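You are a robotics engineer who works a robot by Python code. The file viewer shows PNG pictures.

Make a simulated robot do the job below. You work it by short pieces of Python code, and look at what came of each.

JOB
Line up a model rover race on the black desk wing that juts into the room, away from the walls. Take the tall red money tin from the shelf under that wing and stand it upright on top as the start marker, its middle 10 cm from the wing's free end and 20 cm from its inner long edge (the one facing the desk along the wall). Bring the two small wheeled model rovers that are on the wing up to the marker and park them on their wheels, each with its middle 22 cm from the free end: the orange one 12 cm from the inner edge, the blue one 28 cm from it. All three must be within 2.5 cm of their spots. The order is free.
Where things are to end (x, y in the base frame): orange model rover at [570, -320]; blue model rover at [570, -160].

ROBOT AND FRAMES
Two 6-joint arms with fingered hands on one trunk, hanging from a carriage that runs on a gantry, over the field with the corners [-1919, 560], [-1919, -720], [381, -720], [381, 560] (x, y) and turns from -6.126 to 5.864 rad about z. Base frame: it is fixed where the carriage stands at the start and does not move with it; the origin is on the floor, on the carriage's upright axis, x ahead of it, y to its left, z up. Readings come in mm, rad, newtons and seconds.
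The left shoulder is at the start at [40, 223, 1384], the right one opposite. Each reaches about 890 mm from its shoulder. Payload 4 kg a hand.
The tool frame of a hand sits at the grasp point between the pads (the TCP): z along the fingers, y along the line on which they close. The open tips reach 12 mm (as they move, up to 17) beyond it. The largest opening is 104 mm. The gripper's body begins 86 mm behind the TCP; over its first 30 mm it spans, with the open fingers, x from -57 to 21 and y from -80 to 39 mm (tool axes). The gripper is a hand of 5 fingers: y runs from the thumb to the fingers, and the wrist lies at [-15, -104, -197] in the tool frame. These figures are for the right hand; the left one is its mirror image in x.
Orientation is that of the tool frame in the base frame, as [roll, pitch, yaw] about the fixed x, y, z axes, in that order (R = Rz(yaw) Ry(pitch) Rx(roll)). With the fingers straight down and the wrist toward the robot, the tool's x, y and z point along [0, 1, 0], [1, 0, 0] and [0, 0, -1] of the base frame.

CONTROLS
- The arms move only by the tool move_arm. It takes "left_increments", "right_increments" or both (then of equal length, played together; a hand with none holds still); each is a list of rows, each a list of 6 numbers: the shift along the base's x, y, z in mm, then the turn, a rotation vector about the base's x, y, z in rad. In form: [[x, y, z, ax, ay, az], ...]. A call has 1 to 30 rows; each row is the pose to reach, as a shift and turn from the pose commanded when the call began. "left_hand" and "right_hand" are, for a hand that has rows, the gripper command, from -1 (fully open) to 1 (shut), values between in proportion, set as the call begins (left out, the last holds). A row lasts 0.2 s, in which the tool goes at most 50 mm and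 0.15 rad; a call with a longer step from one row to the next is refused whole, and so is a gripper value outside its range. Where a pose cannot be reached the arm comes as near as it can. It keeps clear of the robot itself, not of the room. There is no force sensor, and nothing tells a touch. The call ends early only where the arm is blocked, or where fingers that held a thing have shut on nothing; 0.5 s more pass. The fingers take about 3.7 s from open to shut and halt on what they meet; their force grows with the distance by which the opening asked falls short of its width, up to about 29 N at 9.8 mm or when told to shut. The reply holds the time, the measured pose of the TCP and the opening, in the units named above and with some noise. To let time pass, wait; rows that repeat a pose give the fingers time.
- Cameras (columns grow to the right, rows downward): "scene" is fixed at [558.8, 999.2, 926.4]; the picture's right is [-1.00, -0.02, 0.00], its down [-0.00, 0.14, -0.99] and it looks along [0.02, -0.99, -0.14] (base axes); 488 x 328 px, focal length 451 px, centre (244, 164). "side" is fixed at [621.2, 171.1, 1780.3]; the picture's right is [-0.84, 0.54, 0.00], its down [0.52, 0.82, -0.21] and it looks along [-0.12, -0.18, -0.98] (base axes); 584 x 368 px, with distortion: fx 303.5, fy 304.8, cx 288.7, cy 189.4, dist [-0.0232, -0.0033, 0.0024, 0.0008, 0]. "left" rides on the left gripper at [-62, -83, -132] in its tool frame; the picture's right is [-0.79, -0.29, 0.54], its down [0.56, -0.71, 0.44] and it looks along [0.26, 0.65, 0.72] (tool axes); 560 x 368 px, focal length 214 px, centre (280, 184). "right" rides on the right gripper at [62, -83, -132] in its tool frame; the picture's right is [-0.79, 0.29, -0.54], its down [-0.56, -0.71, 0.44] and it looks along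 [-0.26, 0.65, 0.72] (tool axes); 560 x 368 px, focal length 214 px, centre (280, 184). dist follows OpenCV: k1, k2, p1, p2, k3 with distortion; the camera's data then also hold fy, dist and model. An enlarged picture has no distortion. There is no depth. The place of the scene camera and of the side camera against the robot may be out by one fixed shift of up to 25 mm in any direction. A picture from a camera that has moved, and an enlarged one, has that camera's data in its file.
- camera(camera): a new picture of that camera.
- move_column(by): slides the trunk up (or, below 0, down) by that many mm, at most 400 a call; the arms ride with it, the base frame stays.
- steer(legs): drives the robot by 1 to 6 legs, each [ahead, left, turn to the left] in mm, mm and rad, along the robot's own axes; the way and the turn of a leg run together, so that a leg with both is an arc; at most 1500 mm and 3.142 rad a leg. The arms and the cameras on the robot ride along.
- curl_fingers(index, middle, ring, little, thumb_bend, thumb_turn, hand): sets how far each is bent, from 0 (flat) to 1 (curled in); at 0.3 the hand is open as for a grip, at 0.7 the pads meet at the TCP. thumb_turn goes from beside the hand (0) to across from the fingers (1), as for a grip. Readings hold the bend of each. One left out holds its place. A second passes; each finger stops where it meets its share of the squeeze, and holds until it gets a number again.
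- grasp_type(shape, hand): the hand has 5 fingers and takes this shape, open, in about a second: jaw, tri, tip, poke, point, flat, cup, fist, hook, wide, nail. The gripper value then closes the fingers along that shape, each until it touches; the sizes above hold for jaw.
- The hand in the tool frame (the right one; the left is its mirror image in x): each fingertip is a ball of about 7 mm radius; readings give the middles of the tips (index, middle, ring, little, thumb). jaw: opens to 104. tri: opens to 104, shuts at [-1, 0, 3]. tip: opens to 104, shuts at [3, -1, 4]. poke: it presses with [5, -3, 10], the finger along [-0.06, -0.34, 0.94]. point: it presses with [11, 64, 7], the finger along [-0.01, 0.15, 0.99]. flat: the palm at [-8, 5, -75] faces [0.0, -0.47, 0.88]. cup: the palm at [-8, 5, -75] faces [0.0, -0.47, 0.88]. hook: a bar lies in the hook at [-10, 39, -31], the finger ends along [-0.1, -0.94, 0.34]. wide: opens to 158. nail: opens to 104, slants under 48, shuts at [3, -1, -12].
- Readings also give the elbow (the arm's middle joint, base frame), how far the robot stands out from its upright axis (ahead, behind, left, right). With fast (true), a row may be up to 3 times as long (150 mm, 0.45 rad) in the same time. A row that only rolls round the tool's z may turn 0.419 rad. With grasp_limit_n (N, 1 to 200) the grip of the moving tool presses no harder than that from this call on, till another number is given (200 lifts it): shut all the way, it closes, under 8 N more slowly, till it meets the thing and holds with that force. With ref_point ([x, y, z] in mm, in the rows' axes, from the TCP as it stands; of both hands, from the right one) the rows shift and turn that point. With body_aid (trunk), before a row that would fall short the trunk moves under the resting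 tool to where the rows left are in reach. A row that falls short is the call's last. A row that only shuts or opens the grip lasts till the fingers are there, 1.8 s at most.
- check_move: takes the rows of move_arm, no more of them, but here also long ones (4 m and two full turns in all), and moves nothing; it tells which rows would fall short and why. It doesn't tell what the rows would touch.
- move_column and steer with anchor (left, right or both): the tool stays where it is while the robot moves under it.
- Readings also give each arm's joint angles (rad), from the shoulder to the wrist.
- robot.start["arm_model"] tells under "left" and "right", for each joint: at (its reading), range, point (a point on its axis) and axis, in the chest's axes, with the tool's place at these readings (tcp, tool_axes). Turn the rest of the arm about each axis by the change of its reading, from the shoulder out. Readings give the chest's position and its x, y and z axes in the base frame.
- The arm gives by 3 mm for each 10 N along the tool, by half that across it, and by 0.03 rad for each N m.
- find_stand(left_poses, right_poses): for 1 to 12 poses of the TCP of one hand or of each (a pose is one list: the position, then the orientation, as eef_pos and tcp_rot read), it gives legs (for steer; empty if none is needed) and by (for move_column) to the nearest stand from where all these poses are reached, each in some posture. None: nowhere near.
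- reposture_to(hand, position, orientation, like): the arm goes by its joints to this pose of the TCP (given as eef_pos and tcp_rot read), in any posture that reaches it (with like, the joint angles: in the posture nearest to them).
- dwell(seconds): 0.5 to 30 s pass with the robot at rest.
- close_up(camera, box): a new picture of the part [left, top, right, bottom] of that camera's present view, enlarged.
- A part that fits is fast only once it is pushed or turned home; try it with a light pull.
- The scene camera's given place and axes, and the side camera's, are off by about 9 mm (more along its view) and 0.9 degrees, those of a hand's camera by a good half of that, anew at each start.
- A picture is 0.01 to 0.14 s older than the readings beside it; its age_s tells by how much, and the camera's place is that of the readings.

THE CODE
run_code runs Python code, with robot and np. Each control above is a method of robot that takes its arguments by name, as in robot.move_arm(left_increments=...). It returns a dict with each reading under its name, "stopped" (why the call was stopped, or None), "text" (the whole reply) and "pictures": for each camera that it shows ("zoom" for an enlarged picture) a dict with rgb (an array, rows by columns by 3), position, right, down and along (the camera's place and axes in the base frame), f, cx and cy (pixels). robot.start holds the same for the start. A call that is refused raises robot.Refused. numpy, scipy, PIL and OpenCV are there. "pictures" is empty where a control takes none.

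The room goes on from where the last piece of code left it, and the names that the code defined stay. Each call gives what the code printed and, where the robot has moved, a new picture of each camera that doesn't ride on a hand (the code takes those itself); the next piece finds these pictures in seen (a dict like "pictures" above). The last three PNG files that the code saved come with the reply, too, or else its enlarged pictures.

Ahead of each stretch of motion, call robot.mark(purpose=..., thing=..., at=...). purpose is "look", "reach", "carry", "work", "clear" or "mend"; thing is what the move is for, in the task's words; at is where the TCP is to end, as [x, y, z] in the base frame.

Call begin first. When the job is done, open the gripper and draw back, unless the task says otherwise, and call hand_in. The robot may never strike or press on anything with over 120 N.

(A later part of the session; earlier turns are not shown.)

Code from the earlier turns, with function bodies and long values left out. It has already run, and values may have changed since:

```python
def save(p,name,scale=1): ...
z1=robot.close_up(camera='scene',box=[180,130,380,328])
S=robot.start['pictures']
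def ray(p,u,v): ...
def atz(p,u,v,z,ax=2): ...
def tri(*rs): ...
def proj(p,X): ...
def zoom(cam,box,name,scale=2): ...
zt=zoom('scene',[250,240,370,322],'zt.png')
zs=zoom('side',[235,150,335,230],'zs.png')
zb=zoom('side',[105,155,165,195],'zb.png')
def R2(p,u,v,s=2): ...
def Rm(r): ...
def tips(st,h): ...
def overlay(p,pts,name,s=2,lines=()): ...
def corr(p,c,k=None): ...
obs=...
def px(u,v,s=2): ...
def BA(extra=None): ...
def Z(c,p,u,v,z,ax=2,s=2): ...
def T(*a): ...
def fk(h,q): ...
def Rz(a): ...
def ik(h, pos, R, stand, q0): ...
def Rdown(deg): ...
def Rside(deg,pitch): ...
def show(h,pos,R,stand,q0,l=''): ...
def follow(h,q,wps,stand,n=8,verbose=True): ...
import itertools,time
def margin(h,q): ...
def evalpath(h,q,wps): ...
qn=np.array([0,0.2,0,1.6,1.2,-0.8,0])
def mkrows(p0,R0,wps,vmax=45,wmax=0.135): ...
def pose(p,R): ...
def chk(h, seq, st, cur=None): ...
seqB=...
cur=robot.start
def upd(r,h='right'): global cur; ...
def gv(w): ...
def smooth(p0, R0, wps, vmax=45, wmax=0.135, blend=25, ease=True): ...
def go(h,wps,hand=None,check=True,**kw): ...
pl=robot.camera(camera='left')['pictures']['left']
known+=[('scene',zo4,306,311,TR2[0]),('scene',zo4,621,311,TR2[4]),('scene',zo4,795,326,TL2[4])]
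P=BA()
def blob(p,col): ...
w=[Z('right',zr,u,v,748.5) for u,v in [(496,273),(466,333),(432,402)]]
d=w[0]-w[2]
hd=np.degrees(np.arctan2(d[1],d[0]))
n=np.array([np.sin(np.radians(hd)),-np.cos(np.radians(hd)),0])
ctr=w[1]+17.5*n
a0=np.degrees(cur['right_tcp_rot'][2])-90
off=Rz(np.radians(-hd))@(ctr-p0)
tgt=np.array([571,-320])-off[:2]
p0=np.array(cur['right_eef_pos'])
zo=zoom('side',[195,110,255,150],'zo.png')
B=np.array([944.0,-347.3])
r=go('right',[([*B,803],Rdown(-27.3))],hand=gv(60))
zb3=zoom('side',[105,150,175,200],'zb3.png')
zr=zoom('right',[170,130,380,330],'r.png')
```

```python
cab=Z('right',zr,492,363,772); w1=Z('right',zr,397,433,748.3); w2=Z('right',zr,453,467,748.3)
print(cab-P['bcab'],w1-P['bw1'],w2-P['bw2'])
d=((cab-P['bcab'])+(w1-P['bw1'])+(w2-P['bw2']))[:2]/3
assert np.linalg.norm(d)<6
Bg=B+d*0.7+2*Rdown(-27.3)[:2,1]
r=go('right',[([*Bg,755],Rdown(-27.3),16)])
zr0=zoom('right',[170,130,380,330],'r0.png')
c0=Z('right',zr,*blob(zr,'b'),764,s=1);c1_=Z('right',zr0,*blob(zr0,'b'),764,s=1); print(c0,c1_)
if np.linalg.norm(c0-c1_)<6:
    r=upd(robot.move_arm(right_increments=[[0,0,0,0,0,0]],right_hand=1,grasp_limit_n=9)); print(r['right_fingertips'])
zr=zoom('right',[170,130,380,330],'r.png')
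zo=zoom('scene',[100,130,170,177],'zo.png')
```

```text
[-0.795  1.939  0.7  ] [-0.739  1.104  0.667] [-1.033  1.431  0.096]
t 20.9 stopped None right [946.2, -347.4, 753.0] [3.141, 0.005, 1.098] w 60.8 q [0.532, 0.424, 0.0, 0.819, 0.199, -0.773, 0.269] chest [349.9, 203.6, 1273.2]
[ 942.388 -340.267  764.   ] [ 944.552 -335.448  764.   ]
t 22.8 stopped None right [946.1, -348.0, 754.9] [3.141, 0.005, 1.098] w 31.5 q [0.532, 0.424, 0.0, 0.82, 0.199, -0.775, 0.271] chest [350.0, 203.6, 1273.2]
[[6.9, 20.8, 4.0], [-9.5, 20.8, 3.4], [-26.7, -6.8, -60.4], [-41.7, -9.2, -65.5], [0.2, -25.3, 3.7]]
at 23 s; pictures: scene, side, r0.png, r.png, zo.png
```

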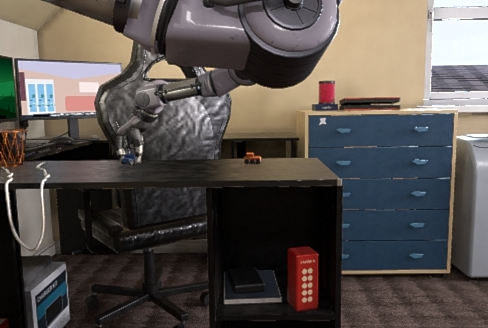

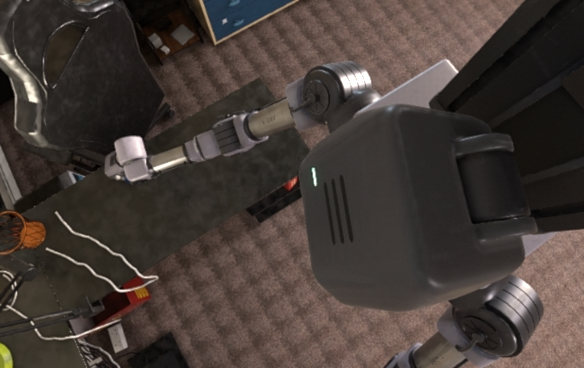

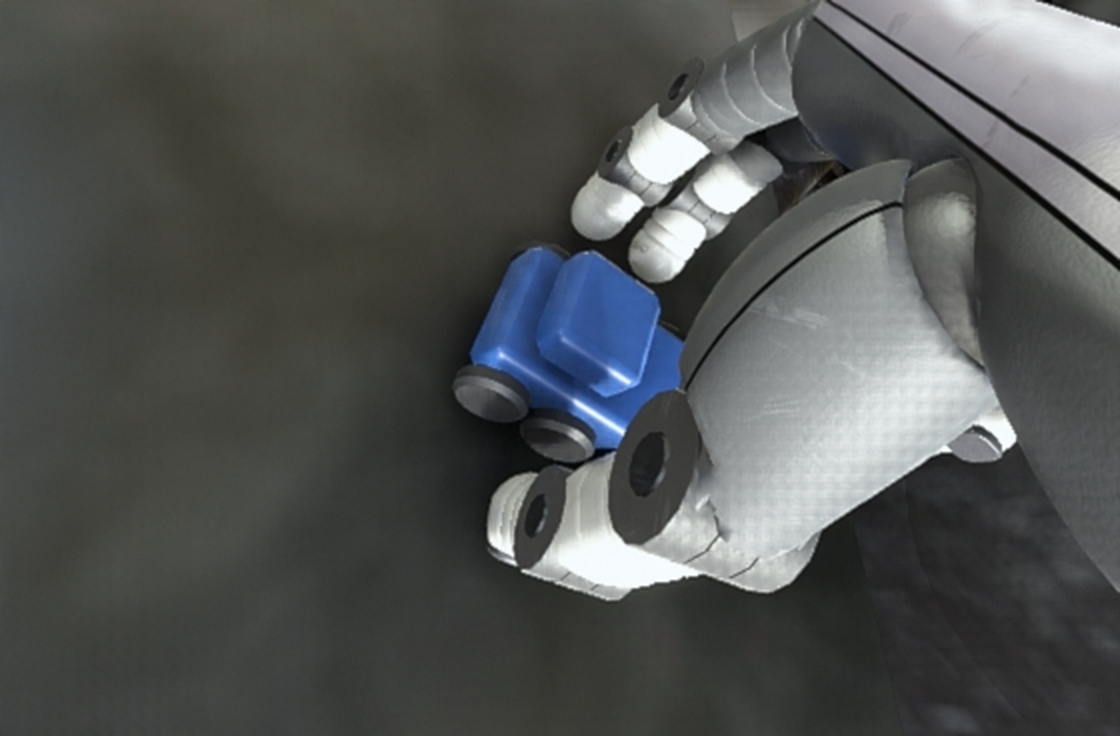

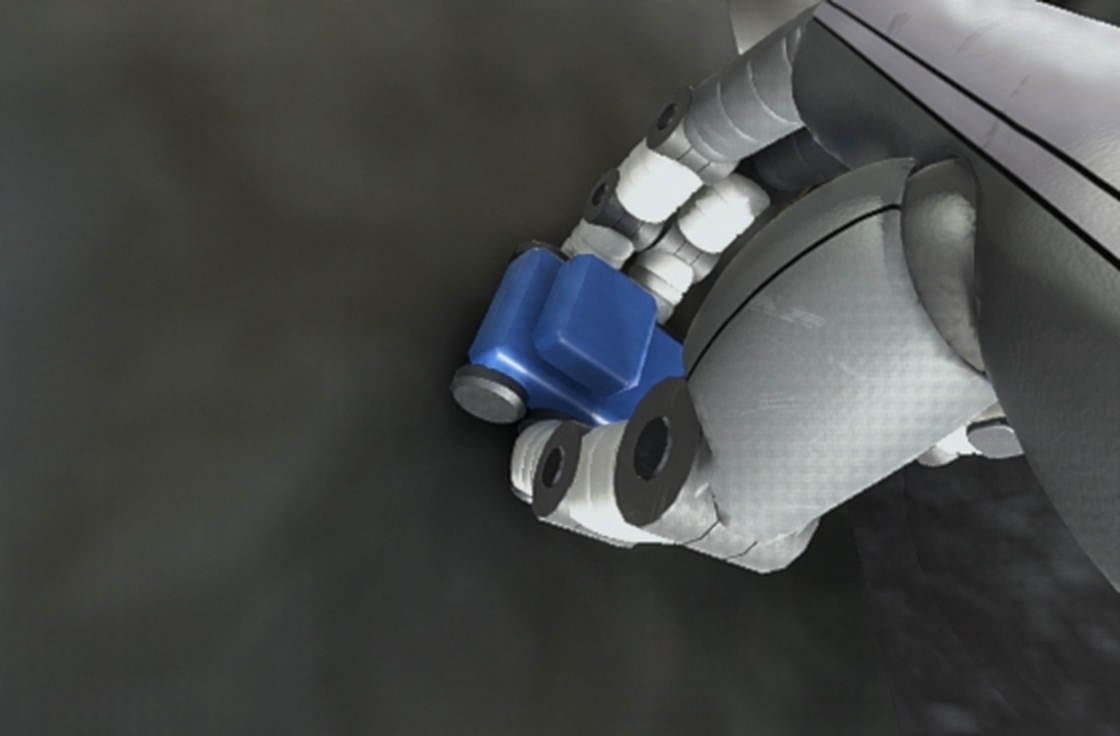

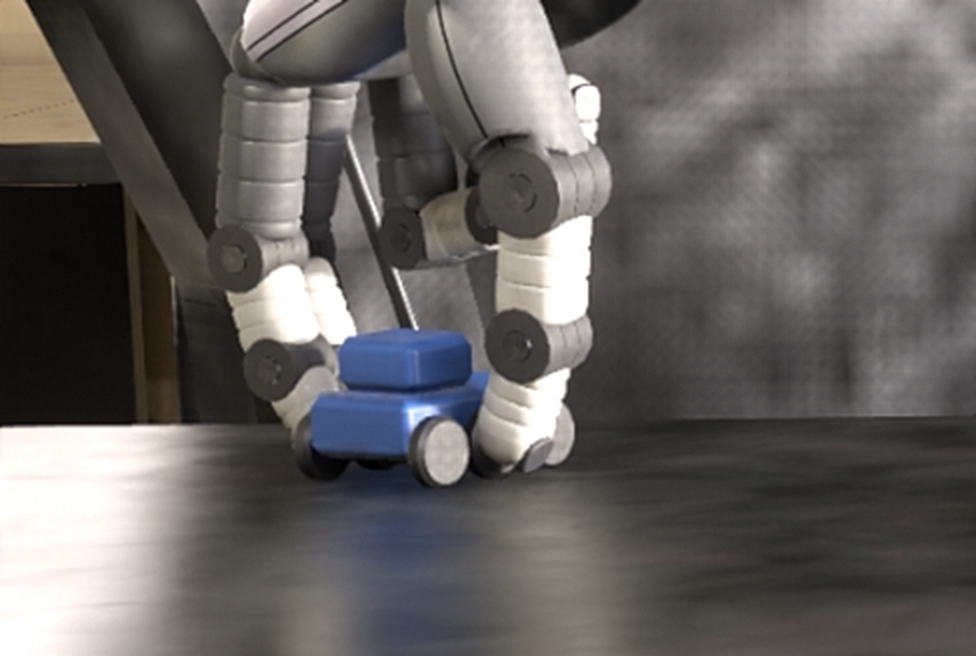

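```python
p0=np.array(cur['right_eef_pos'])
robot.mark(purpose='carry',thing='blue model rover',at=[571,-162,755])
r=go('right',[([p0[0]-3,p0[1]+2,785],Rdown(-27.3),18),([571,-162.3,785],Rdown(-90),42),([571,-162.3,755.3],Rdown(-90),11)])
zr=zoom('right',[170,130,380,330],'r.png')
zo=zoom('scene',[215,130,290,180],'zo.png')
```

```text
t 26.3 stopped None right [571.6, -163.7, 759.1] [3.136, -0.007, 0.0] w 26.0 q [-0.518, -0.044, 0.0, 2.044, -0.689, -1.522, 1.592] chest [350.0, 203.4, 1273.5]
at 26 s; pictures: scene, side, r.png, zo.png
```

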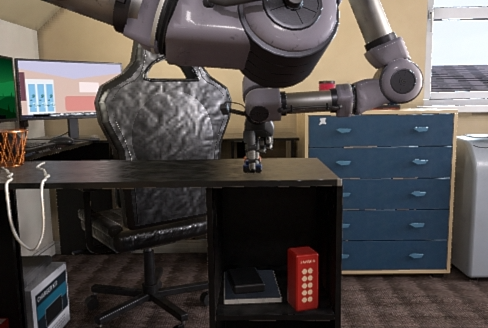

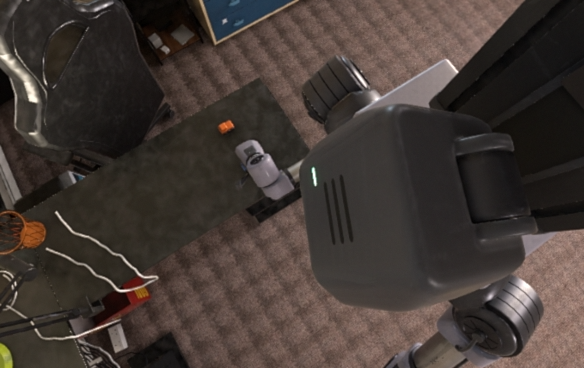

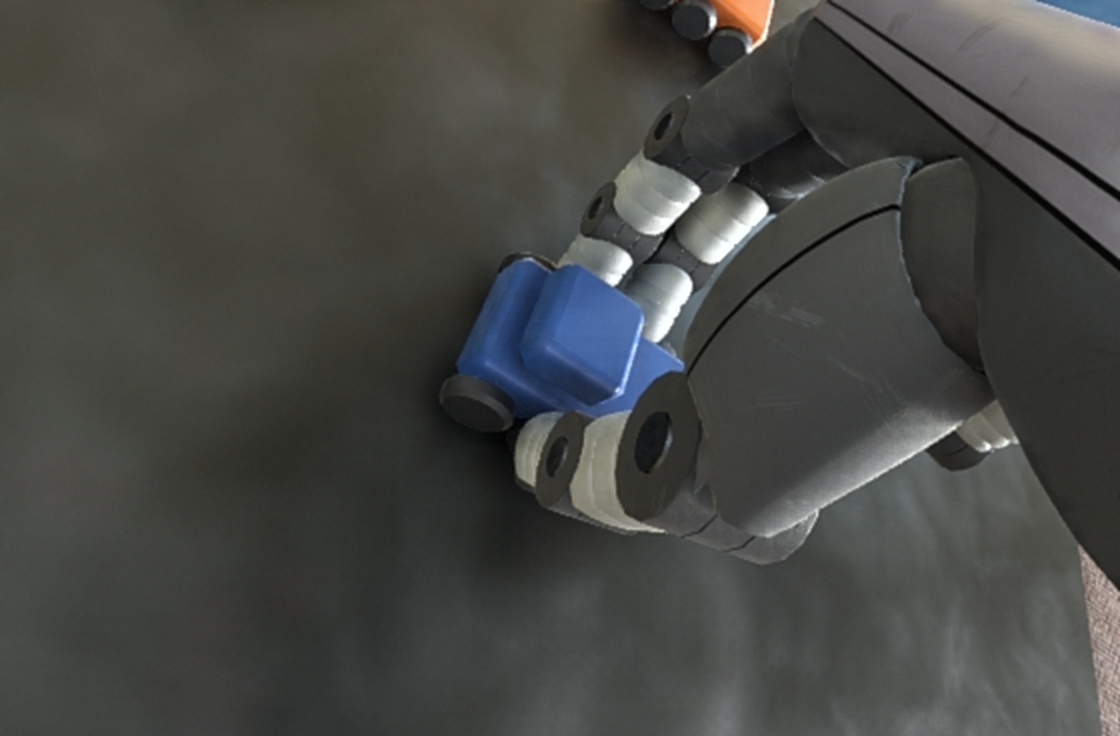

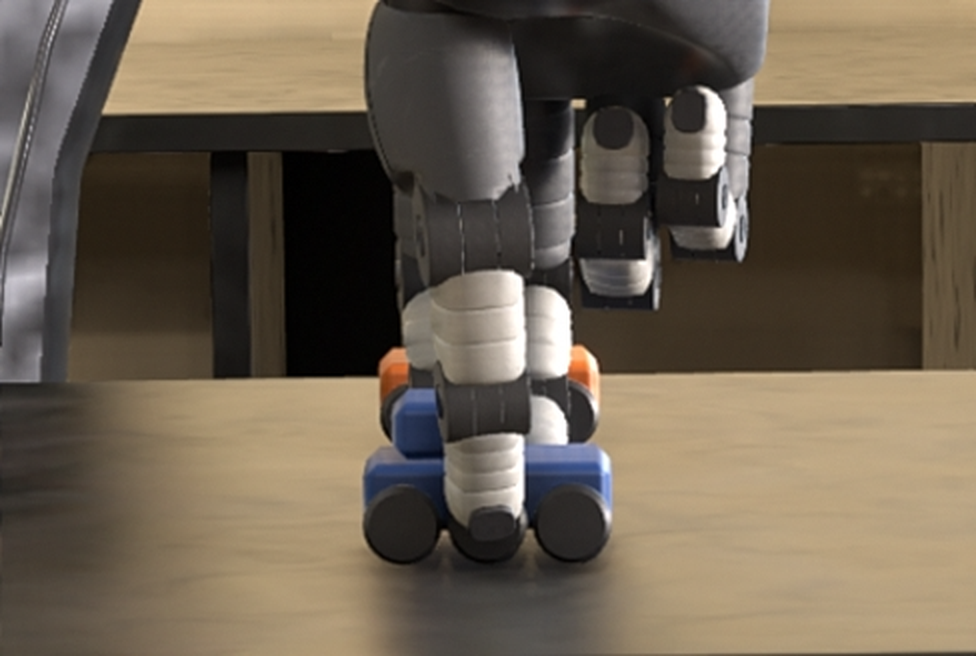

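```python
robot.mark(purpose='clear',thing='blue model rover',at=[571,-163,815])
r=upd(robot.move_arm(right_increments=[[0,0,0,0,0,0]],right_hand=gv(60)))
assert r['right_gripper_width']>50
p0=np.array(cur['right_eef_pos'])
r=go('right',[([p0[0],p0[1],815],Rdown(-90),24)])
zr=zoom('right',[150,100,400,330],'r.png')
res=[];Rg=Rside(9,12)
t0=time.time()
for x,y,z,hd in itertools.product([-200,-150,-100,-50],[-350,-300,-250,-200,-150],[980,1020,1060],[0,-0.1,-0.2,-0.3]):
    st=[x,y,z,hd]
    for yaw in (-5,9,25):
        m,o=evalpath('left',qn,[([420,30,530],Rg,st),([442,-105,507],Rg,st),([420,40,700],Rg,st),([420,30,890],Rg,st),([451,-240,854],Rside(yaw,12),st)])
        if m>0: res.append((round(m,2),st,yaw,o[0][0].round(2),o[1][0].round(2),o[3][0].round(2),o[4][0].round(2)))
res.sort(key=lambda r:-r[0])
for r in res[:15]: print(*r)
```

```text
t 27.9 stopped None right [570.8, -163.6, 753.5] [3.141, -0.005, -0.001] w 60.6 q [-0.518, -0.042, 0.0, 2.033, -0.682, -1.515, 1.599] chest [350.0, 203.6, 1273.2]
t 29.4 stopped None right [572.2, -161.6, 814.4] [3.141, 0.002, 0.001] w 60.2 q [-0.497, -0.051, 0.0, 2.222, -0.696, -1.681, 1.457] chest [350.0, 203.7, 1273.2]
0.41 [-200, -200, 980, -0.2] -5 [ 0.18  0.57  0.    1.13  2.1  -0.78 -0.23] [ 0.26  0.29  0.    1.14  1.77 -0.67 -0.15] [ 0.09  1.23  0.    2.03  1.58 -0.41  1.18] [ 0.57  0.03  0.    1.81  0.88 -1.21  0.9 ]
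0.41 [-100, -300, 980, 0] -5 [ 0.16  0.6   0.    1.13  2.11 -0.99 -0.26] [ 0.14  0.32  0.    1.3   1.77 -0.83 -0.14] [ 0.05  1.46  0.    1.96  2.45 -0.45  0.47] [ 0.44  0.04  0.    2.07  1.04 -1.37  0.92]
0.38 [-150, -250, 1020, -0.1] -5 [ 0.26  0.53  0.    0.89  2.13 -0.98 -0.42] [ 0.27  0.28  0.    0.98  1.9  -0.8  -0.37] [ 0.01  1.29  0.    2.    2.01 -0.38  0.74] [ 0.44  0.02  0.    1.91  0.97 -1.24  0.82]
0.37 [-200, -250, 980, -0.1] -5 [ 0.38  0.52  0.    0.87  2.02 -0.98 -0.3 ] [ 0.39  0.27  0.    0.95  1.79 -0.8  -0.25] [ 0.35  0.98  0.    1.87  1.65 -0.76  0.96] [ 0.62  0.03  0.    1.74  0.98 -1.25  0.83]
0.36 [-150, -300, 980, 0] -5 [ 0.38  0.53  0.    0.86  2.01 -1.08 -0.31] [ 0.33  0.28  0.    1.05  1.77 -0.88 -0.21] [ 0.34  1.02  0.    1.86  1.82 -0.79  0.83] [ 0.55  0.03  0.    1.86  1.05 -1.33  0.84]
0.36 [-100, -300, 1020, 0] -5 [ 0.27  0.54  0.    0.86  2.11 -1.09 -0.43] [ 0.22  0.3   0.    1.06  1.88 -0.89 -0.35] [ 0.01  1.36  0.    1.94  2.37 -0.47  0.44] [ 0.37  0.04  0.    2.03  1.06 -1.31  0.82]
0.35 [-150, -250, 980, -0.1] -5 [ 0.16  0.59  0.    1.15  2.1  -0.87 -0.24] [ 0.19  0.3   0.    1.24  1.75 -0.74 -0.13] [ 0.04  1.4   0.    2.03  2.06 -0.35  0.81] [ 0.5   0.02  0.    1.95  0.94 -1.3   0.9 ]
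0.33 [-200, -250, 980, -0.2] -5 [ 0.24  0.64  0.    0.96  2.21 -0.9  -0.33] [ 0.27  0.38  0.    1.07  1.91 -0.73 -0.23] [ 0.    1.53  0.    1.85  2.53 -0.33  0.43] [ 0.55  0.2   0.    1.84  1.04 -1.17  0.93]
0.33 [-200, -200, 1020, -0.2] -5 [ 0.29  0.52  0.    0.86  2.16 -0.89 -0.43] [ 0.37  0.28  0.    0.83  1.97 -0.75 -0.45] [ 0.05  1.15  0.    2.    1.59 -0.41  1.06] [ 0.52  0.03  0.    1.78  0.92 -1.15  0.82]
0.29 [-200, -250, 980, -0.1] 9 [ 0.38  0.52  0.    0.87  2.02 -0.98 -0.3 ] [ 0.39  0.27  0.    0.95  1.79 -0.8  -0.25] [ 0.35  0.98  0.    1.87  1.65 -0.76  0.96] [ 0.53 -0.11  0.    1.89  0.62 -1.19  0.95]
0.29 [-200, -150, 1020, -0.2] -5 [ 0.24  0.45  0.    1.01  2.05 -0.78 -0.34] [ 0.37  0.19  0.    0.88  1.88 -0.68 -0.42] [ 0.16  0.87  0.    2.07  1.23 -0.64  1.24] [ 0.54 -0.12  0.    1.72  0.79 -1.15  0.78]
0.28 [-200, -200, 980, -0.1] -5 [ 0.31  0.45  0.    1.05  1.92 -0.86 -0.2 ] [ 0.37  0.18  0.    1.02  1.68 -0.74 -0.19] [ 0.38  0.8   0.    1.96  1.38 -0.85  1.11] [ 0.64 -0.12  0.    1.71  0.84 -1.26  0.8 ]
0.28 [-200, -150, 980, -0.2] -5 [ 0.15  0.48  0.    1.25  1.94 -0.7  -0.13] [ 0.27  0.18  0.    1.17  1.63 -0.62 -0.1 ] [ 0.23  0.92  0.    2.1   1.22 -0.69  1.33] [ 0.6  -0.12  0.    1.76  0.75 -1.22  0.85]
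0.28 [-150, -300, 980, 0] 9 [ 0.38  0.53  0.    0.86  2.01 -1.08 -0.31] [ 0.33  0.28  0.    1.05  1.77 -0.88 -0.21] [ 0.34  1.02  0.    1.86  1.82 -0.79  0.83] [ 0.46 -0.12  0.    2.02  0.7  -1.29  0.94]
0.27 [-200, -200, 1020, -0.2] 9 [ 0.29  0.52  0.    0.86  2.16 -0.89 -0.43] [ 0.37  0.28  0.    0.83  1.97 -0.75 -0.45] [ 0.05  1.15  0.    2.    1.59 -0.41  1.06] [ 0.43 -0.13  0.    1.9   0.54 -1.07  0.94]
at 29 s; pictures: scene, side, r.png
```

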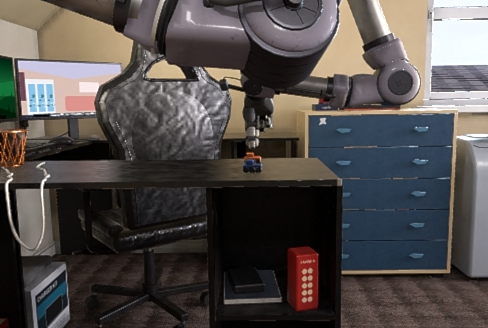

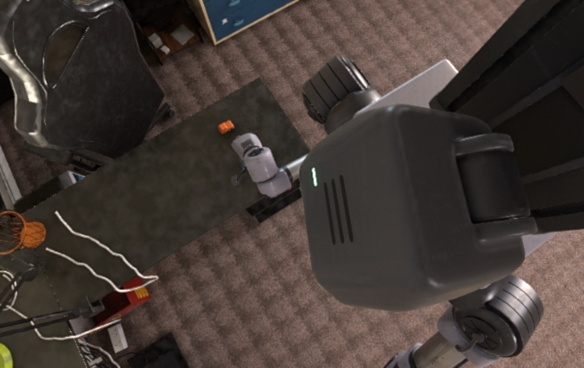

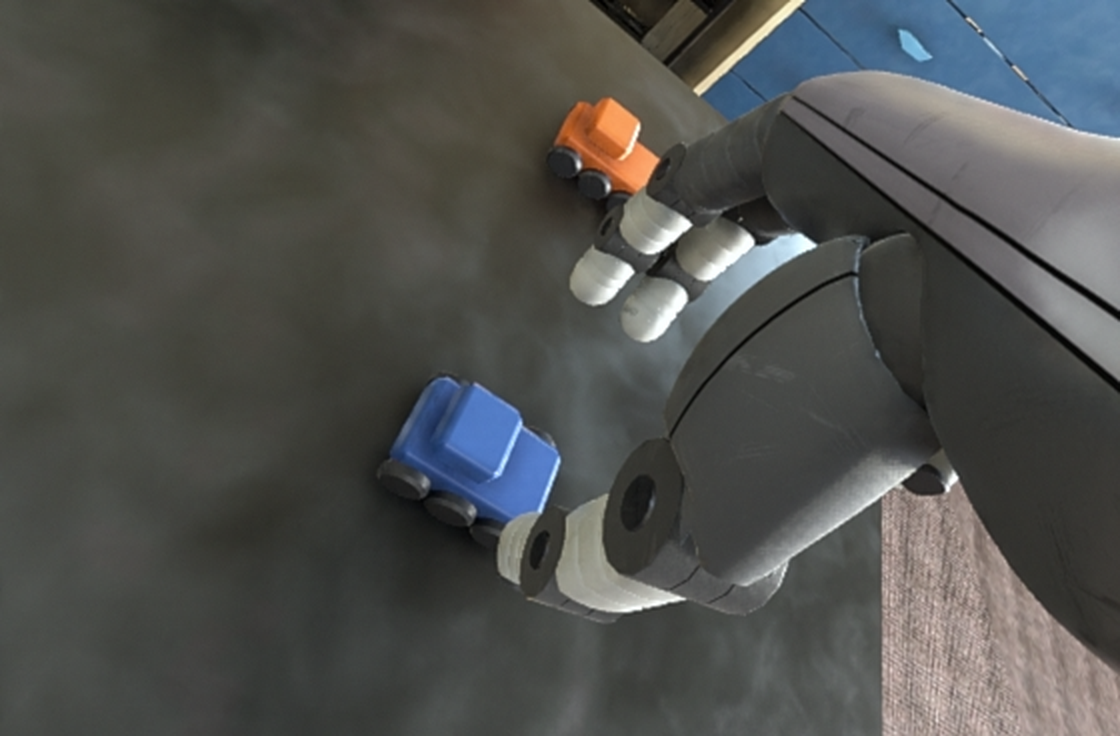

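```python
Rg=Rside(13,12)
seqT=[([440,20,515],Rg),([445,-104,507],Rg),([445,-100,522],Rg),([443,45,560],Rg),([445,45,720],Rside(8,12)),([448,40,885],Rside(3,12)),([454,-240,885],Rside(0,12)),([454,-240,854],Rside(0,12)),([440,-110,890],Rside(0,12))]
for st in ([-150,-280,985,0],[-170,-270,975,0],[-130,-290,1000,0]):
    print(st,chk('left',seqT,st,cur))
    follow('left',np.array(cur['left_joint angles']),seqT,st)
print('panel front',Z('side',zs,762,443,0),Z('side',zs,777,438,0),Z('side',zs,355,700,0),Z('side',zs,335,713,0))
print(Z('left',S['left'],1036,433,0),Z('left',pl,1053,412,0))
```

```text
[-150, -280, 985, 0] every row is in reach
   [440  20 515] err 0.0 dq 0.23 [ 0.39  0.45  0.    0.84  1.98 -0.97 -0.34] elb [ 37.  92. 710.] j5 [117. 131. 658.] wr [294. 188. 541.]
   [ 445 -104  507] err 0.0 dq 0.06 [ 0.28  0.23  0.    1.13  1.71 -0.78 -0.18] elb [ 11.  23. 671.] j5 [103.  39. 627.] wr [299.  64. 533.]
   [ 445 -100  522] err 0.0 dq 0.01 [ 0.25  0.24  0.    1.21  1.67 -0.77 -0.1 ] elb [  3.  26. 669.] j5 [ 98.  41. 630.] wr [299.  68. 548.]
   [443  45 560] err 0.0 dq 0.04 [ 0.34  0.53  0.    1.03  1.96 -0.94 -0.17] elb [ 18. 116. 715.] j5 [106. 154. 675.] wr [297. 213. 586.]
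   [445  45 720] err 0.0 dq 0.09 [ 0.3   0.71  0.    1.51  1.83 -0.91  0.35] elb [ -3. 166. 744.] j5 [ 98. 190. 747.] wr [314. 225. 746.]
   [448  40 885] err 0.0 dq 0.05 [ 0.53  0.82  0.    1.67  1.78 -1.06  0.71] elb [ 34. 194. 797.] j5 [129. 209. 836.] wr [333. 230. 911.]
   [ 454 -240  885] err 0.0 dq 0.13 [ 0.57 -0.09  0.    1.93  0.85 -1.37  0.92] elb [101. -88. 713.] j5 [184. -88. 774.] wr [350. -44. 911.]
   [ 454 -240  854] err 0.0 dq 0.01 [ 0.52 -0.09  0.    1.91  0.87 -1.32  0.85] elb [ 86. -87. 702.] j5 [174. -86. 757.] wr [350. -44. 880.]
   [ 440 -110  890] err 0.0 dq 0.06 [ 0.53  0.42  0.    1.94  1.3  -1.19  0.98] elb [ 74.  82. 728.] j5 [160.  79. 786.] wr [336.  86. 916.]
[-170, -270, 975, 0] every row is in reach
   [440  20 515] err 0.0 dq 0.22 [ 0.45  0.42  0.    0.82  1.93 -0.96 -0.32] elb [ 33.  94. 705.] j5 [115. 131. 654.] wr [294. 188. 541.]
   [ 445 -104  507] err 0.0 dq 0.06 [ 0.33  0.21  0.    1.09  1.67 -0.77 -0.15] elb [  8.  24. 666.] j5 [101.  38. 624.] wr [299.  64. 533.]
   [ 445 -100  522] err 0.0 dq 0.01 [ 0.31  0.22  0.    1.17  1.62 -0.77 -0.07] elb [  1.  27. 664.] j5 [ 96.  41. 627.] wr [299.  68. 548.]
   [443  45 560] err 0.0 dq 0.04 [ 0.39  0.5   0.    1.01  1.9  -0.94 -0.13] elb [ 14. 116. 707.] j5 [103. 153. 670.] wr [297. 213. 586.]
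   [445  45 720] err 0.0 dq 0.09 [ 0.38  0.65  0.    1.48  1.75 -0.95  0.39] elb [ -1. 161. 731.] j5 [ 99. 185. 737.] wr [314. 225. 746.]
   [448  40 885] err 0.0 dq 0.05 [ 0.61  0.74  0.    1.62  1.69 -1.12  0.74] elb [ 41. 184. 783.] j5 [134. 201. 825.] wr [333. 230. 911.]
   [ 454 -240  885] err 0.0 dq 0.12 [ 0.64 -0.12  0.    1.85  0.83 -1.36  0.9 ] elb [ 97. -87. 718.] j5 [182. -88. 778.] wr [350. -44. 911.]
   [ 454 -240  854] err 0.0 dq 0.01 [ 0.58 -0.11  0.    1.83  0.85 -1.31  0.84] elb [ 83. -86. 706.] j5 [172. -86. 759.] wr [350. -44. 880.]
   [ 440 -110  890] err 0.0 dq 0.06 [ 0.6   0.35  0.    1.87  1.25 -1.23  0.96] elb [ 77.  70. 725.] j5 [162.  70. 783.] wr [336.  86. 916.]
[-130, -290, 1000, 0] every row is in reach
   [440  20 515] err 0.0 dq 0.24 [ 0.37  0.47  0.    0.81  2.04 -1.   -0.4 ] elb [ 49.  88. 724.] j5 [125. 129. 667.] wr [294. 188. 541.]
   [ 445 -104  507] err 0.0 dq 0.06 [ 0.24  0.26  0.    1.12  1.79 -0.79 -0.24] elb [ 17.  21. 684.] j5 [107.  39. 636.] wr [299.  64. 533.]
   [ 445 -100  522] err 0.0 dq 0.01 [ 0.21  0.27  0.    1.21  1.74 -0.77 -0.16] elb [  9.  25. 682.] j5 [101.  42. 639.] wr [299.  68. 548.]
   [443  45 560] err 0.0 dq 0.04 [ 0.3   0.55  0.    1.01  2.02 -0.96 -0.23] elb [ 26. 112. 729.] j5 [111. 153. 685.] wr [297. 213. 586.]
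   [445  45 720] err 0.0 dq 0.10 [ 0.23  0.76  0.    1.52  1.93 -0.88  0.28] elb [ -3. 169. 764.] j5 [ 98. 193. 761.] wr [314. 225. 746.]
   [448  40 885] err 0.0 dq 0.05 [ 0.43  0.91  0.    1.7   1.89 -0.98  0.65] elb [ 25. 204. 820.] j5 [123. 218. 853.] wr [333. 230. 911.]
   [ 454 -240  885] err 0.0 dq 0.14 [ 0.5  -0.06  0.    2.    0.88 -1.36  0.92] elb [101. -87. 713.] j5 [184. -86. 774.] wr [350. -44. 911.]
   [ 454 -240  854] err 0.0 dq 0.01 [ 0.44 -0.05  0.    1.98  0.9  -1.31  0.86] elb [ 85. -85. 703.] j5 [173. -85. 757.] wr [350. -44. 880.]
   [ 440 -110  890] err 0.0 dq 0.07 [ 0.44  0.49  0.    2.    1.36 -1.12  0.97] elb [ 67.  96. 739.] j5 [154.  90. 793.] wr [336.  86. 916.]
panel front [361.716 -51.121   0.   ] [351.843 -48.717   0.   ] [666.403 -50.208   0.   ] [681.192 -49.966   0.   ]
[690.306 -58.758  -0.   ] [689.225 -57.995   0.   ]
at 29 s; pictures: scene, side
```

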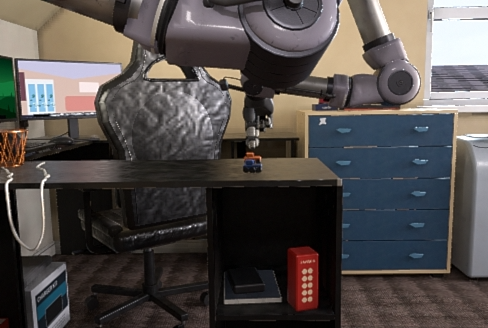

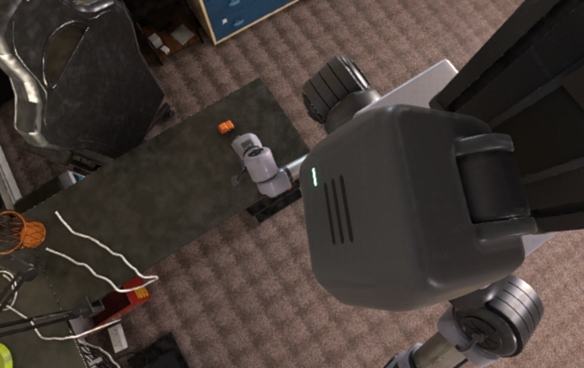

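```python
robot.mark(purpose='reach',thing='tall red money tin',at=[445,-104,507])
upd(robot.steer(legs=[[-493,-481,0]]),'left')
print(cur['right_eef_pos'],cur['robot x, y, heading'])
assert cur['stopped'] is None and cur['right_eef_pos'][0]<200 and cur['left_eef_pos'][1]>110
upd(robot.move_column(by=-293),'left')
assert cur['stopped'] is None
r=go('left',[([441,5,512],Rg)])
pl1=robot.camera(camera='left')['pictures']['left']; save(pl1,'l.png',2)
zt2=zoom('scene',[250,215,400,322],'zt2.png')
zs2=zoom('side',[255,150,345,230],'zs2.png')
```

```text
t 33.4 stopped None left [437.7, 157.5, 877.9] [-3.141, 0.0, 1.587] w 103.5 q [0.396, 0.407, 0.0, 1.524, 0.412, -1.279, -0.019] chest [-148.6, -275.5, 1273.3]
[75.1, -640.0, 815.2] [-147.0, -275.6, 0.016]
t 37.4 stopped None left [437.8, 159.0, 585.5] [-3.141, 0.0, 1.587] w 103.5 q [0.398, 0.408, 0.0, 1.527, 0.412, -1.281, -0.017] chest [-148.3, -275.4, 980.5]
t 40.3 stopped None left [439.2, 4.8, 509.9] [3.113, 1.359, 1.769] w 103.8 q [0.368, 0.405, 0.0, 0.918, 1.927, -0.932, -0.305] chest [-148.5, -275.4, 980.6]
at 40 s; pictures: scene, side, l.png, zt2.png, zs2.png
```

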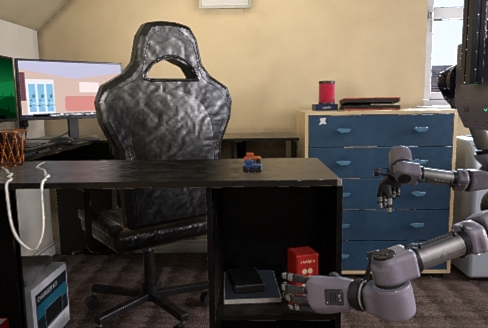

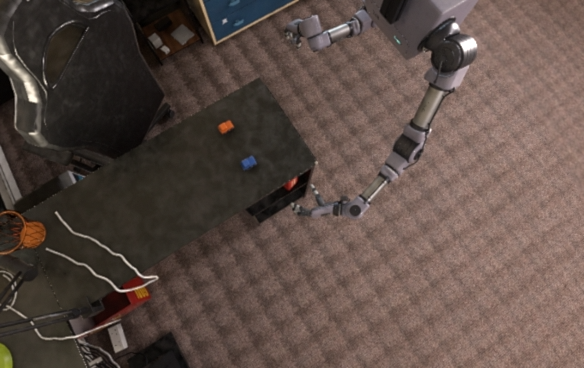

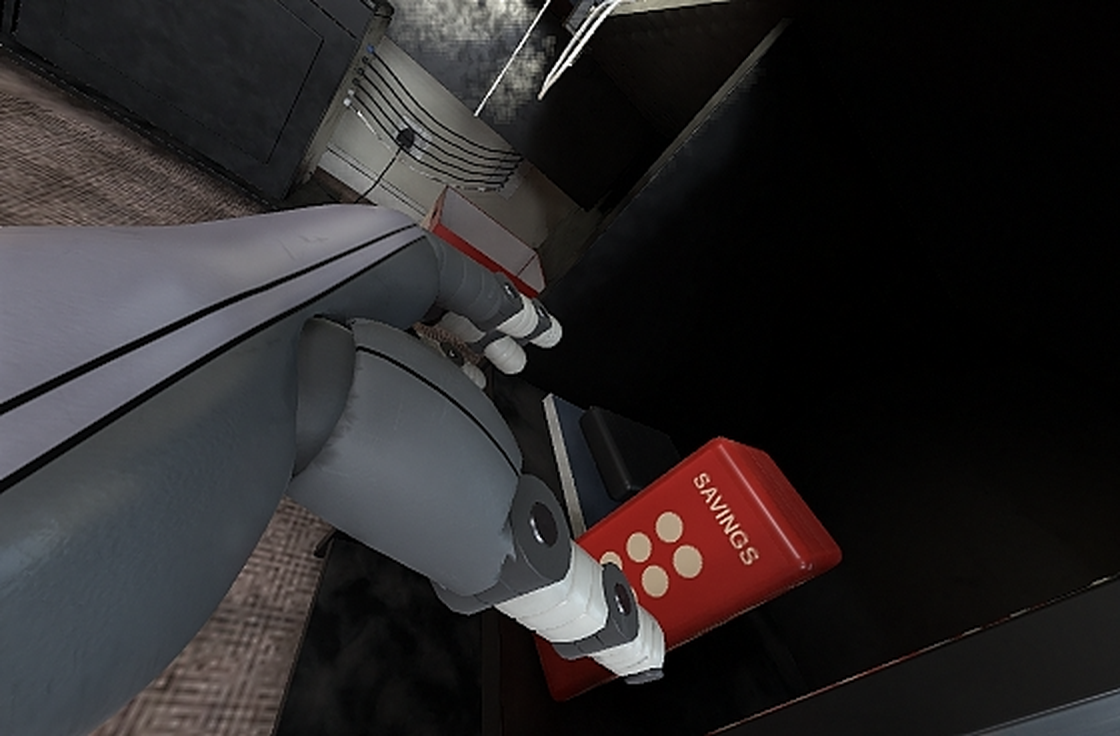

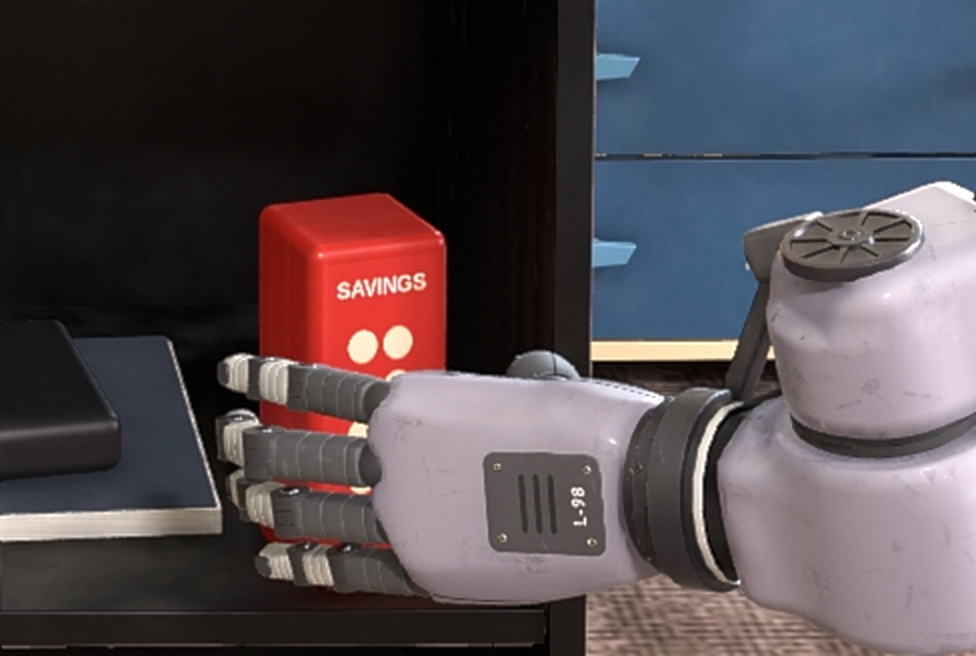

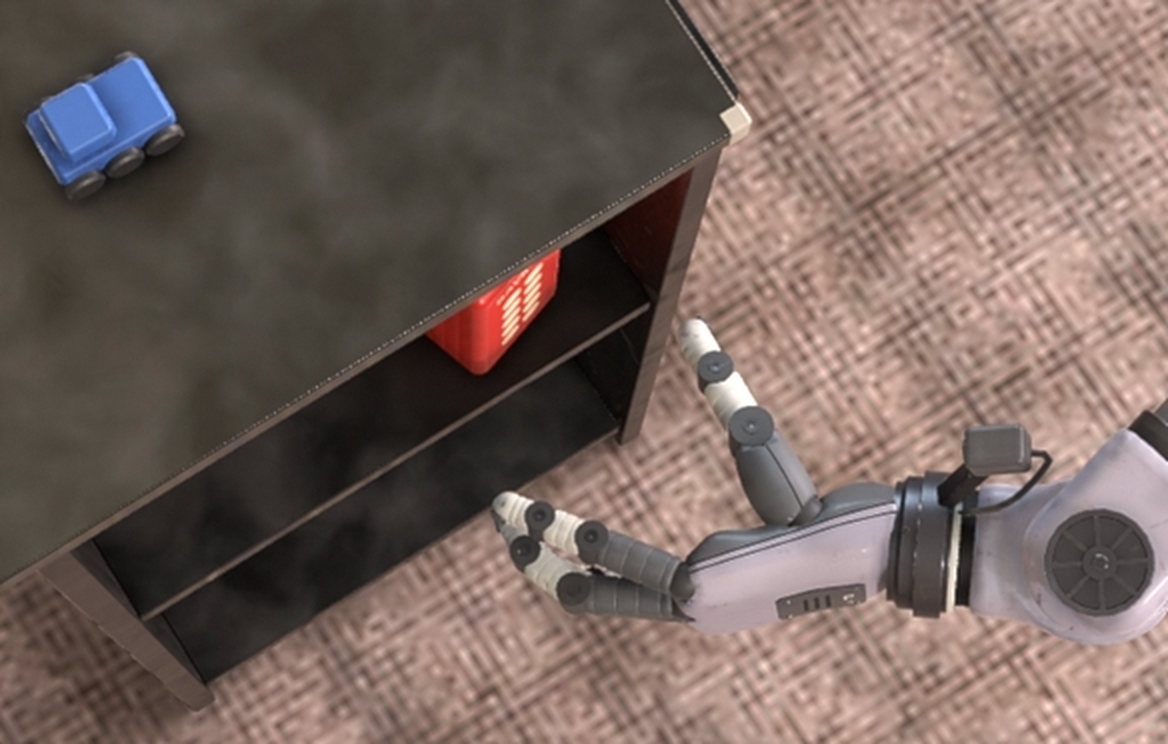

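```python
TL3=tips(cur,'left'); print(TL3)
print('thumb by side cam',Z('side',zs2,693,333,TL3[4][2]),'index',Z('side',zs2,507,505,TL3[0][2]),Z('scene',zt2,236,374,TL3[0][1],1))
known+=[('side',zs2,693,333,TL3[4]),('side',zs2,507,505,TL3[0]),('scene',zt2,236,374,TL3[0]),('scene',zt2,274,563,TL3[3])]
for i,(a,b_) in enumerate(zip([(444,252),(490,246),(444,310),(490,303)],[(669,527),(687,561),(639,547),(654,581)])):
    obs['dot%d'%i]=[('scene',zt,*a),('left',pl1,*b_)]
obs['bookfl']=[('scene',z1['pictures']['zoom'],304.5,563),('left',pl1,552,395)]
P=BA()
print('panel edge',Z('left',pl1,710,735,369,0),Z('left',pl1,1119,574,369,0),Z('scene',zt2,556,300,-45,1),Z('scene',zt2,593,300,-45,1))
print('tin top',Z('left',pl1,720,434,543),Z('left',pl1,812,575,543),Z('left',pl1,843,556,543))
for n,(u,v) in dict(fl=(385,126),fr=(555,102),bl=(309,68),br=(476,49)).items(): print(n,Z('scene',zt,u,v,543))
Rc=Rm(cur['left_tcp_rot']);pc=np.array(cur['left_eef_pos'])
for n,(u,v,z) in dict(tip=(705,323,510),ip=(729,358,522),mcp=(769,415,530),heel=(860,484,535),ring=(930,473,530),cam1=(965,428,610),cam2=(1025,425,610)).items():
    X=Z('side',zs2,u,v,z); print(n,X.round(),'at grasp',(X-pc+[445,-104,507]).round())
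```

```text
[[497.387  12.52  520.724]
 [497.501  16.594 499.996]
 [495.434  23.879 480.037]
 [486.24   46.086 460.15 ]
 [381.907 -10.181 508.656]]
thumb by side cam [380.039 -11.644 508.656] index [496.597  11.712 520.724] [499.038  12.52  521.591]
cost 23.767396318334534 n 97 max 2.2604841019900013 shift [2.614 7.277 0.562]
scene [ -7.103   1.615 -23.222  -0.003   0.001   0.013]
side [ 2.892  2.503 -0.928 -0.008  0.003 -0.002]
right [-3.781  1.395 -5.971 -0.002 -0.003  0.001]
left [-3.192  1.815 11.302 -0.     0.002 -0.   ]
ic [ 361.2 -436.9  741.5] [0.7 1.1 0.9]
oc [359.8 -34.8 741.8] [0.7 1.  0.9]
ocab [ 594.2 -414.1  772.3] [0.7 1.1 1. ]
bcab [ 948.6 -340.2  770.7] [0.9 1.  1. ]
bw1 [ 936.8 -324.4  746.9] [0.9 1.2 1.1]
bw2 [ 928.8 -339.5  747.6] [0.8 1.1 1. ]
bw3 [ 921.2 -354.5  747.5] [0.8 1.  1. ]
ow1 [ 608.  -401.   748.3] [0.7 1.3 1.1]
ow2 [ 591.6 -396.5  747.8] [0.7 1.2 1. ]
ow3 [ 575.5 -390.7  748.6] [0.7 1.3 1.1]
sfr [368.3 -53.5 391.8] [0.9 1.6 1.5]
tfl [458.8 -66.6 394.6] [0.9 1.5 1.4]
ocab2 [ 654.8 -368.3  772.6] [0.7 0.9 1. ]
o2w1 [ 669.5 -354.5  748.1] [0.7 1.3 1.1]
o2w2 [ 653.1 -349.2  748.3] [0.7 1.3 1.1]
o2w3 [ 636.7 -344.3  748.2] [0.7 1.2 1.1]
dot0 [441.5 -67.7 499.7] [0.9 2.4 1.3]
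dot1 [426.5 -71.9 500. ] [0.9 2.6 1.4]
dot2 [441.4 -67.8 480.7] [0.9 2.4 1.4]
dot3 [426.3 -71.8 481.1] [0.9 2.6 1.5]
bookfl [ 647.9 -110.8  404.9] [1.2 2.6 1.5]
panel edge [369.    -56.747 494.087] [369.    -51.574 603.407] [366.79  -45.    527.998] [352.017 -45.    527.931]
tin top [460.911 -61.035 543.   ] [400.876 -72.34  543.   ] [ 422.845 -131.299  543.   ]
fl [460.705 -62.783 543.   ]
fr [404.743 -84.4   543.   ]
bl [ 480.232 -118.857  543.   ]
br [ 423.424 -137.423  543.   ]
tip [373. -12. 510.] at grasp [ 379. -121.  507.]
ip [375.   9. 522.] at grasp [381. -99. 519.]
mcp [376.  42. 530.] at grasp [382. -67. 527.]
heel [360.  90. 535.] at grasp [366. -18. 532.]
ring [330. 103. 530.] at grasp [336.  -6. 527.]
cam1 [325.  99. 610.] at grasp [331.  -9. 607.]
cam2 [303. 112. 610.] at grasp [309.   3. 607.]
at 40 s; pictures: none, as the robot has not moved
```

```python
r=go('left',[([444.5,-18,508],Rg,25),([445.5,-101,506],Rg,22)])
pl2=robot.camera(camera='left')['pictures']['left']; save(pl2,'l.png',2)
zt3=zoom('scene',[250,215,400,322],'zt3.png')
```

```text
t 42.1 stopped None left [447.9, -100.2, 508.8] [-3.118, 1.368, 1.82] w 103.8 q [0.29, 0.215, 0.0, 1.134, 1.681, -0.785, -0.15] chest [-148.4, -275.3, 980.6]
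at 42 s; pictures: scene, side, l.png, zt3.png
```

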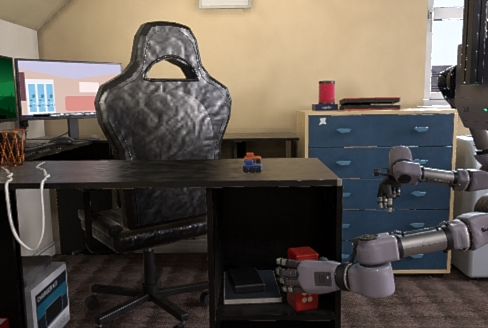

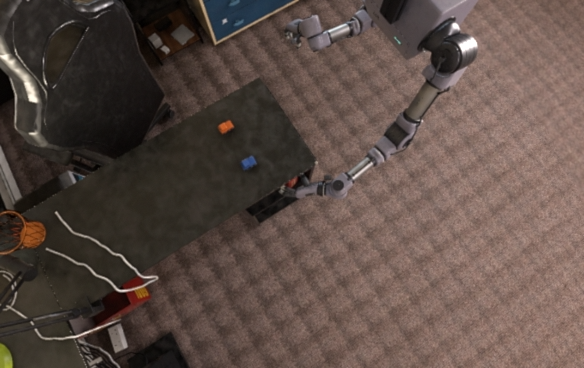

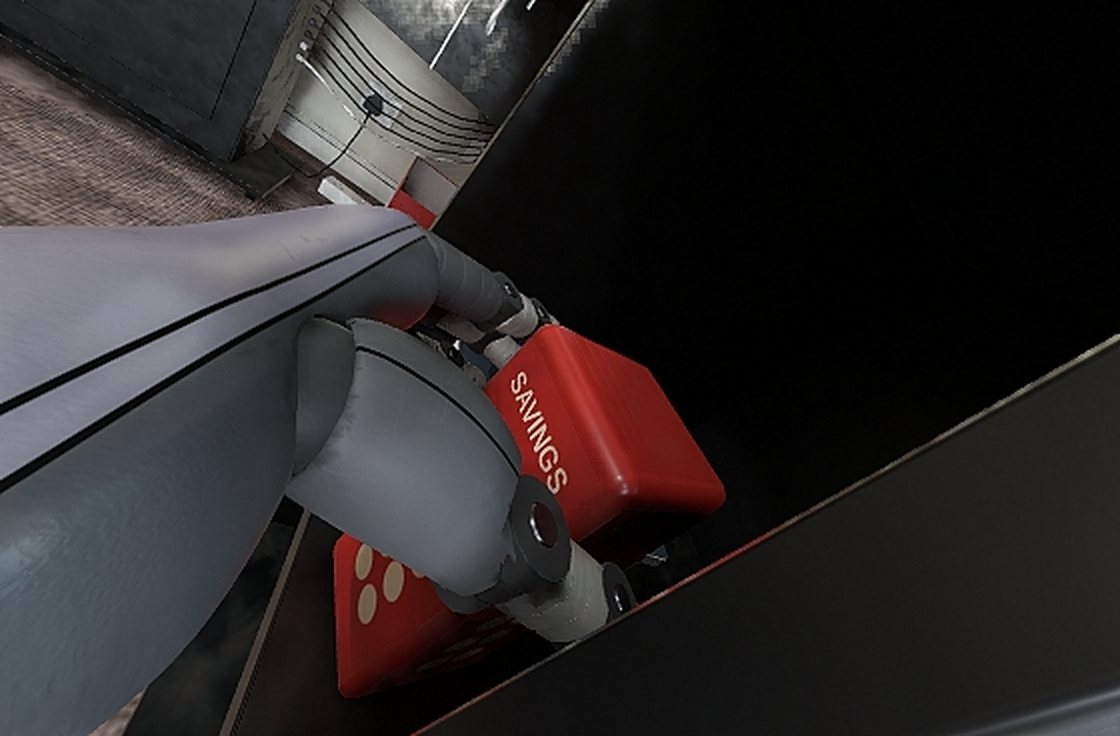

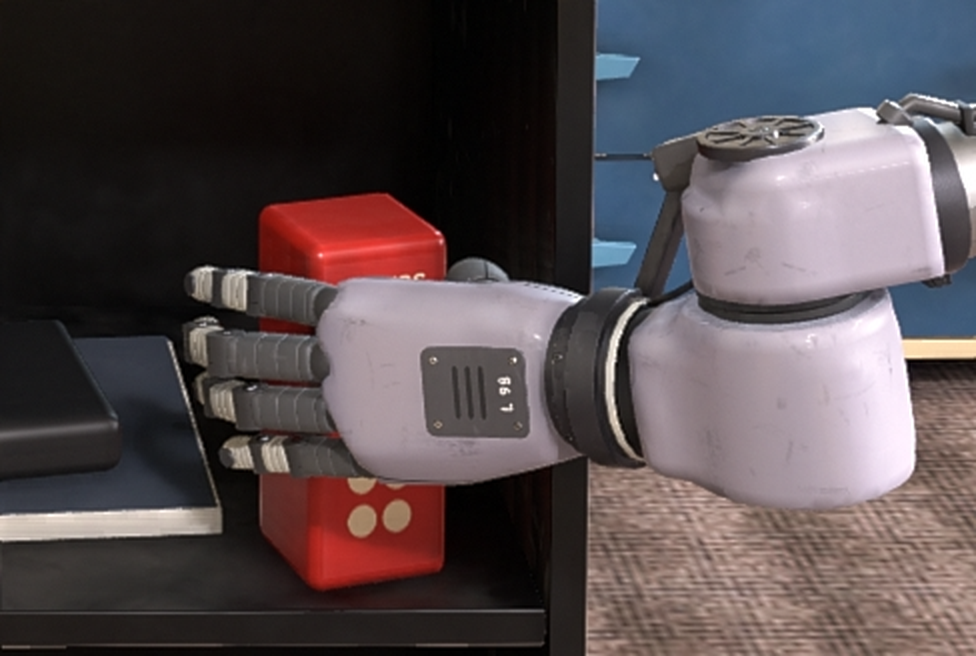

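```python
rows=[[-1.0*t,-2.5*t,0,0,0,0.07*t] for t in (0.33,0.67,1,1,1,1,1,1,1)]
r=upd(robot.move_arm(left_increments=rows,left_hand=1,grasp_limit_n=20),'left')
print(r['left_fingertips'],r['left_bend'])
pl3=robot.camera(camera='left')['pictures']['left']; save(pl3,'l.png',2)
zt4=zoom('scene',[250,215,400,322],'zt4.png')
```

```text
t 44.4 stopped None left [446.7, -103.8, 508.1] [-3.119, 1.366, 1.887] w 59.6 q [0.236, 0.192, 0.0, 1.218, 1.632, -0.696, -0.096] chest [-148.3, -275.3, 980.6]
[[-8.2, 32.4, 3.7], [9.7, 32.8, 3.8], [29.8, 32.8, -0.6], [49.9, 33.1, -11.6], [-0.4, -42.0, 3.1]] [0.5, 0.5, 0.5, 0.5, 0.44, 0.99]
at 44 s; pictures: scene, side, l.png, zt4.png
```

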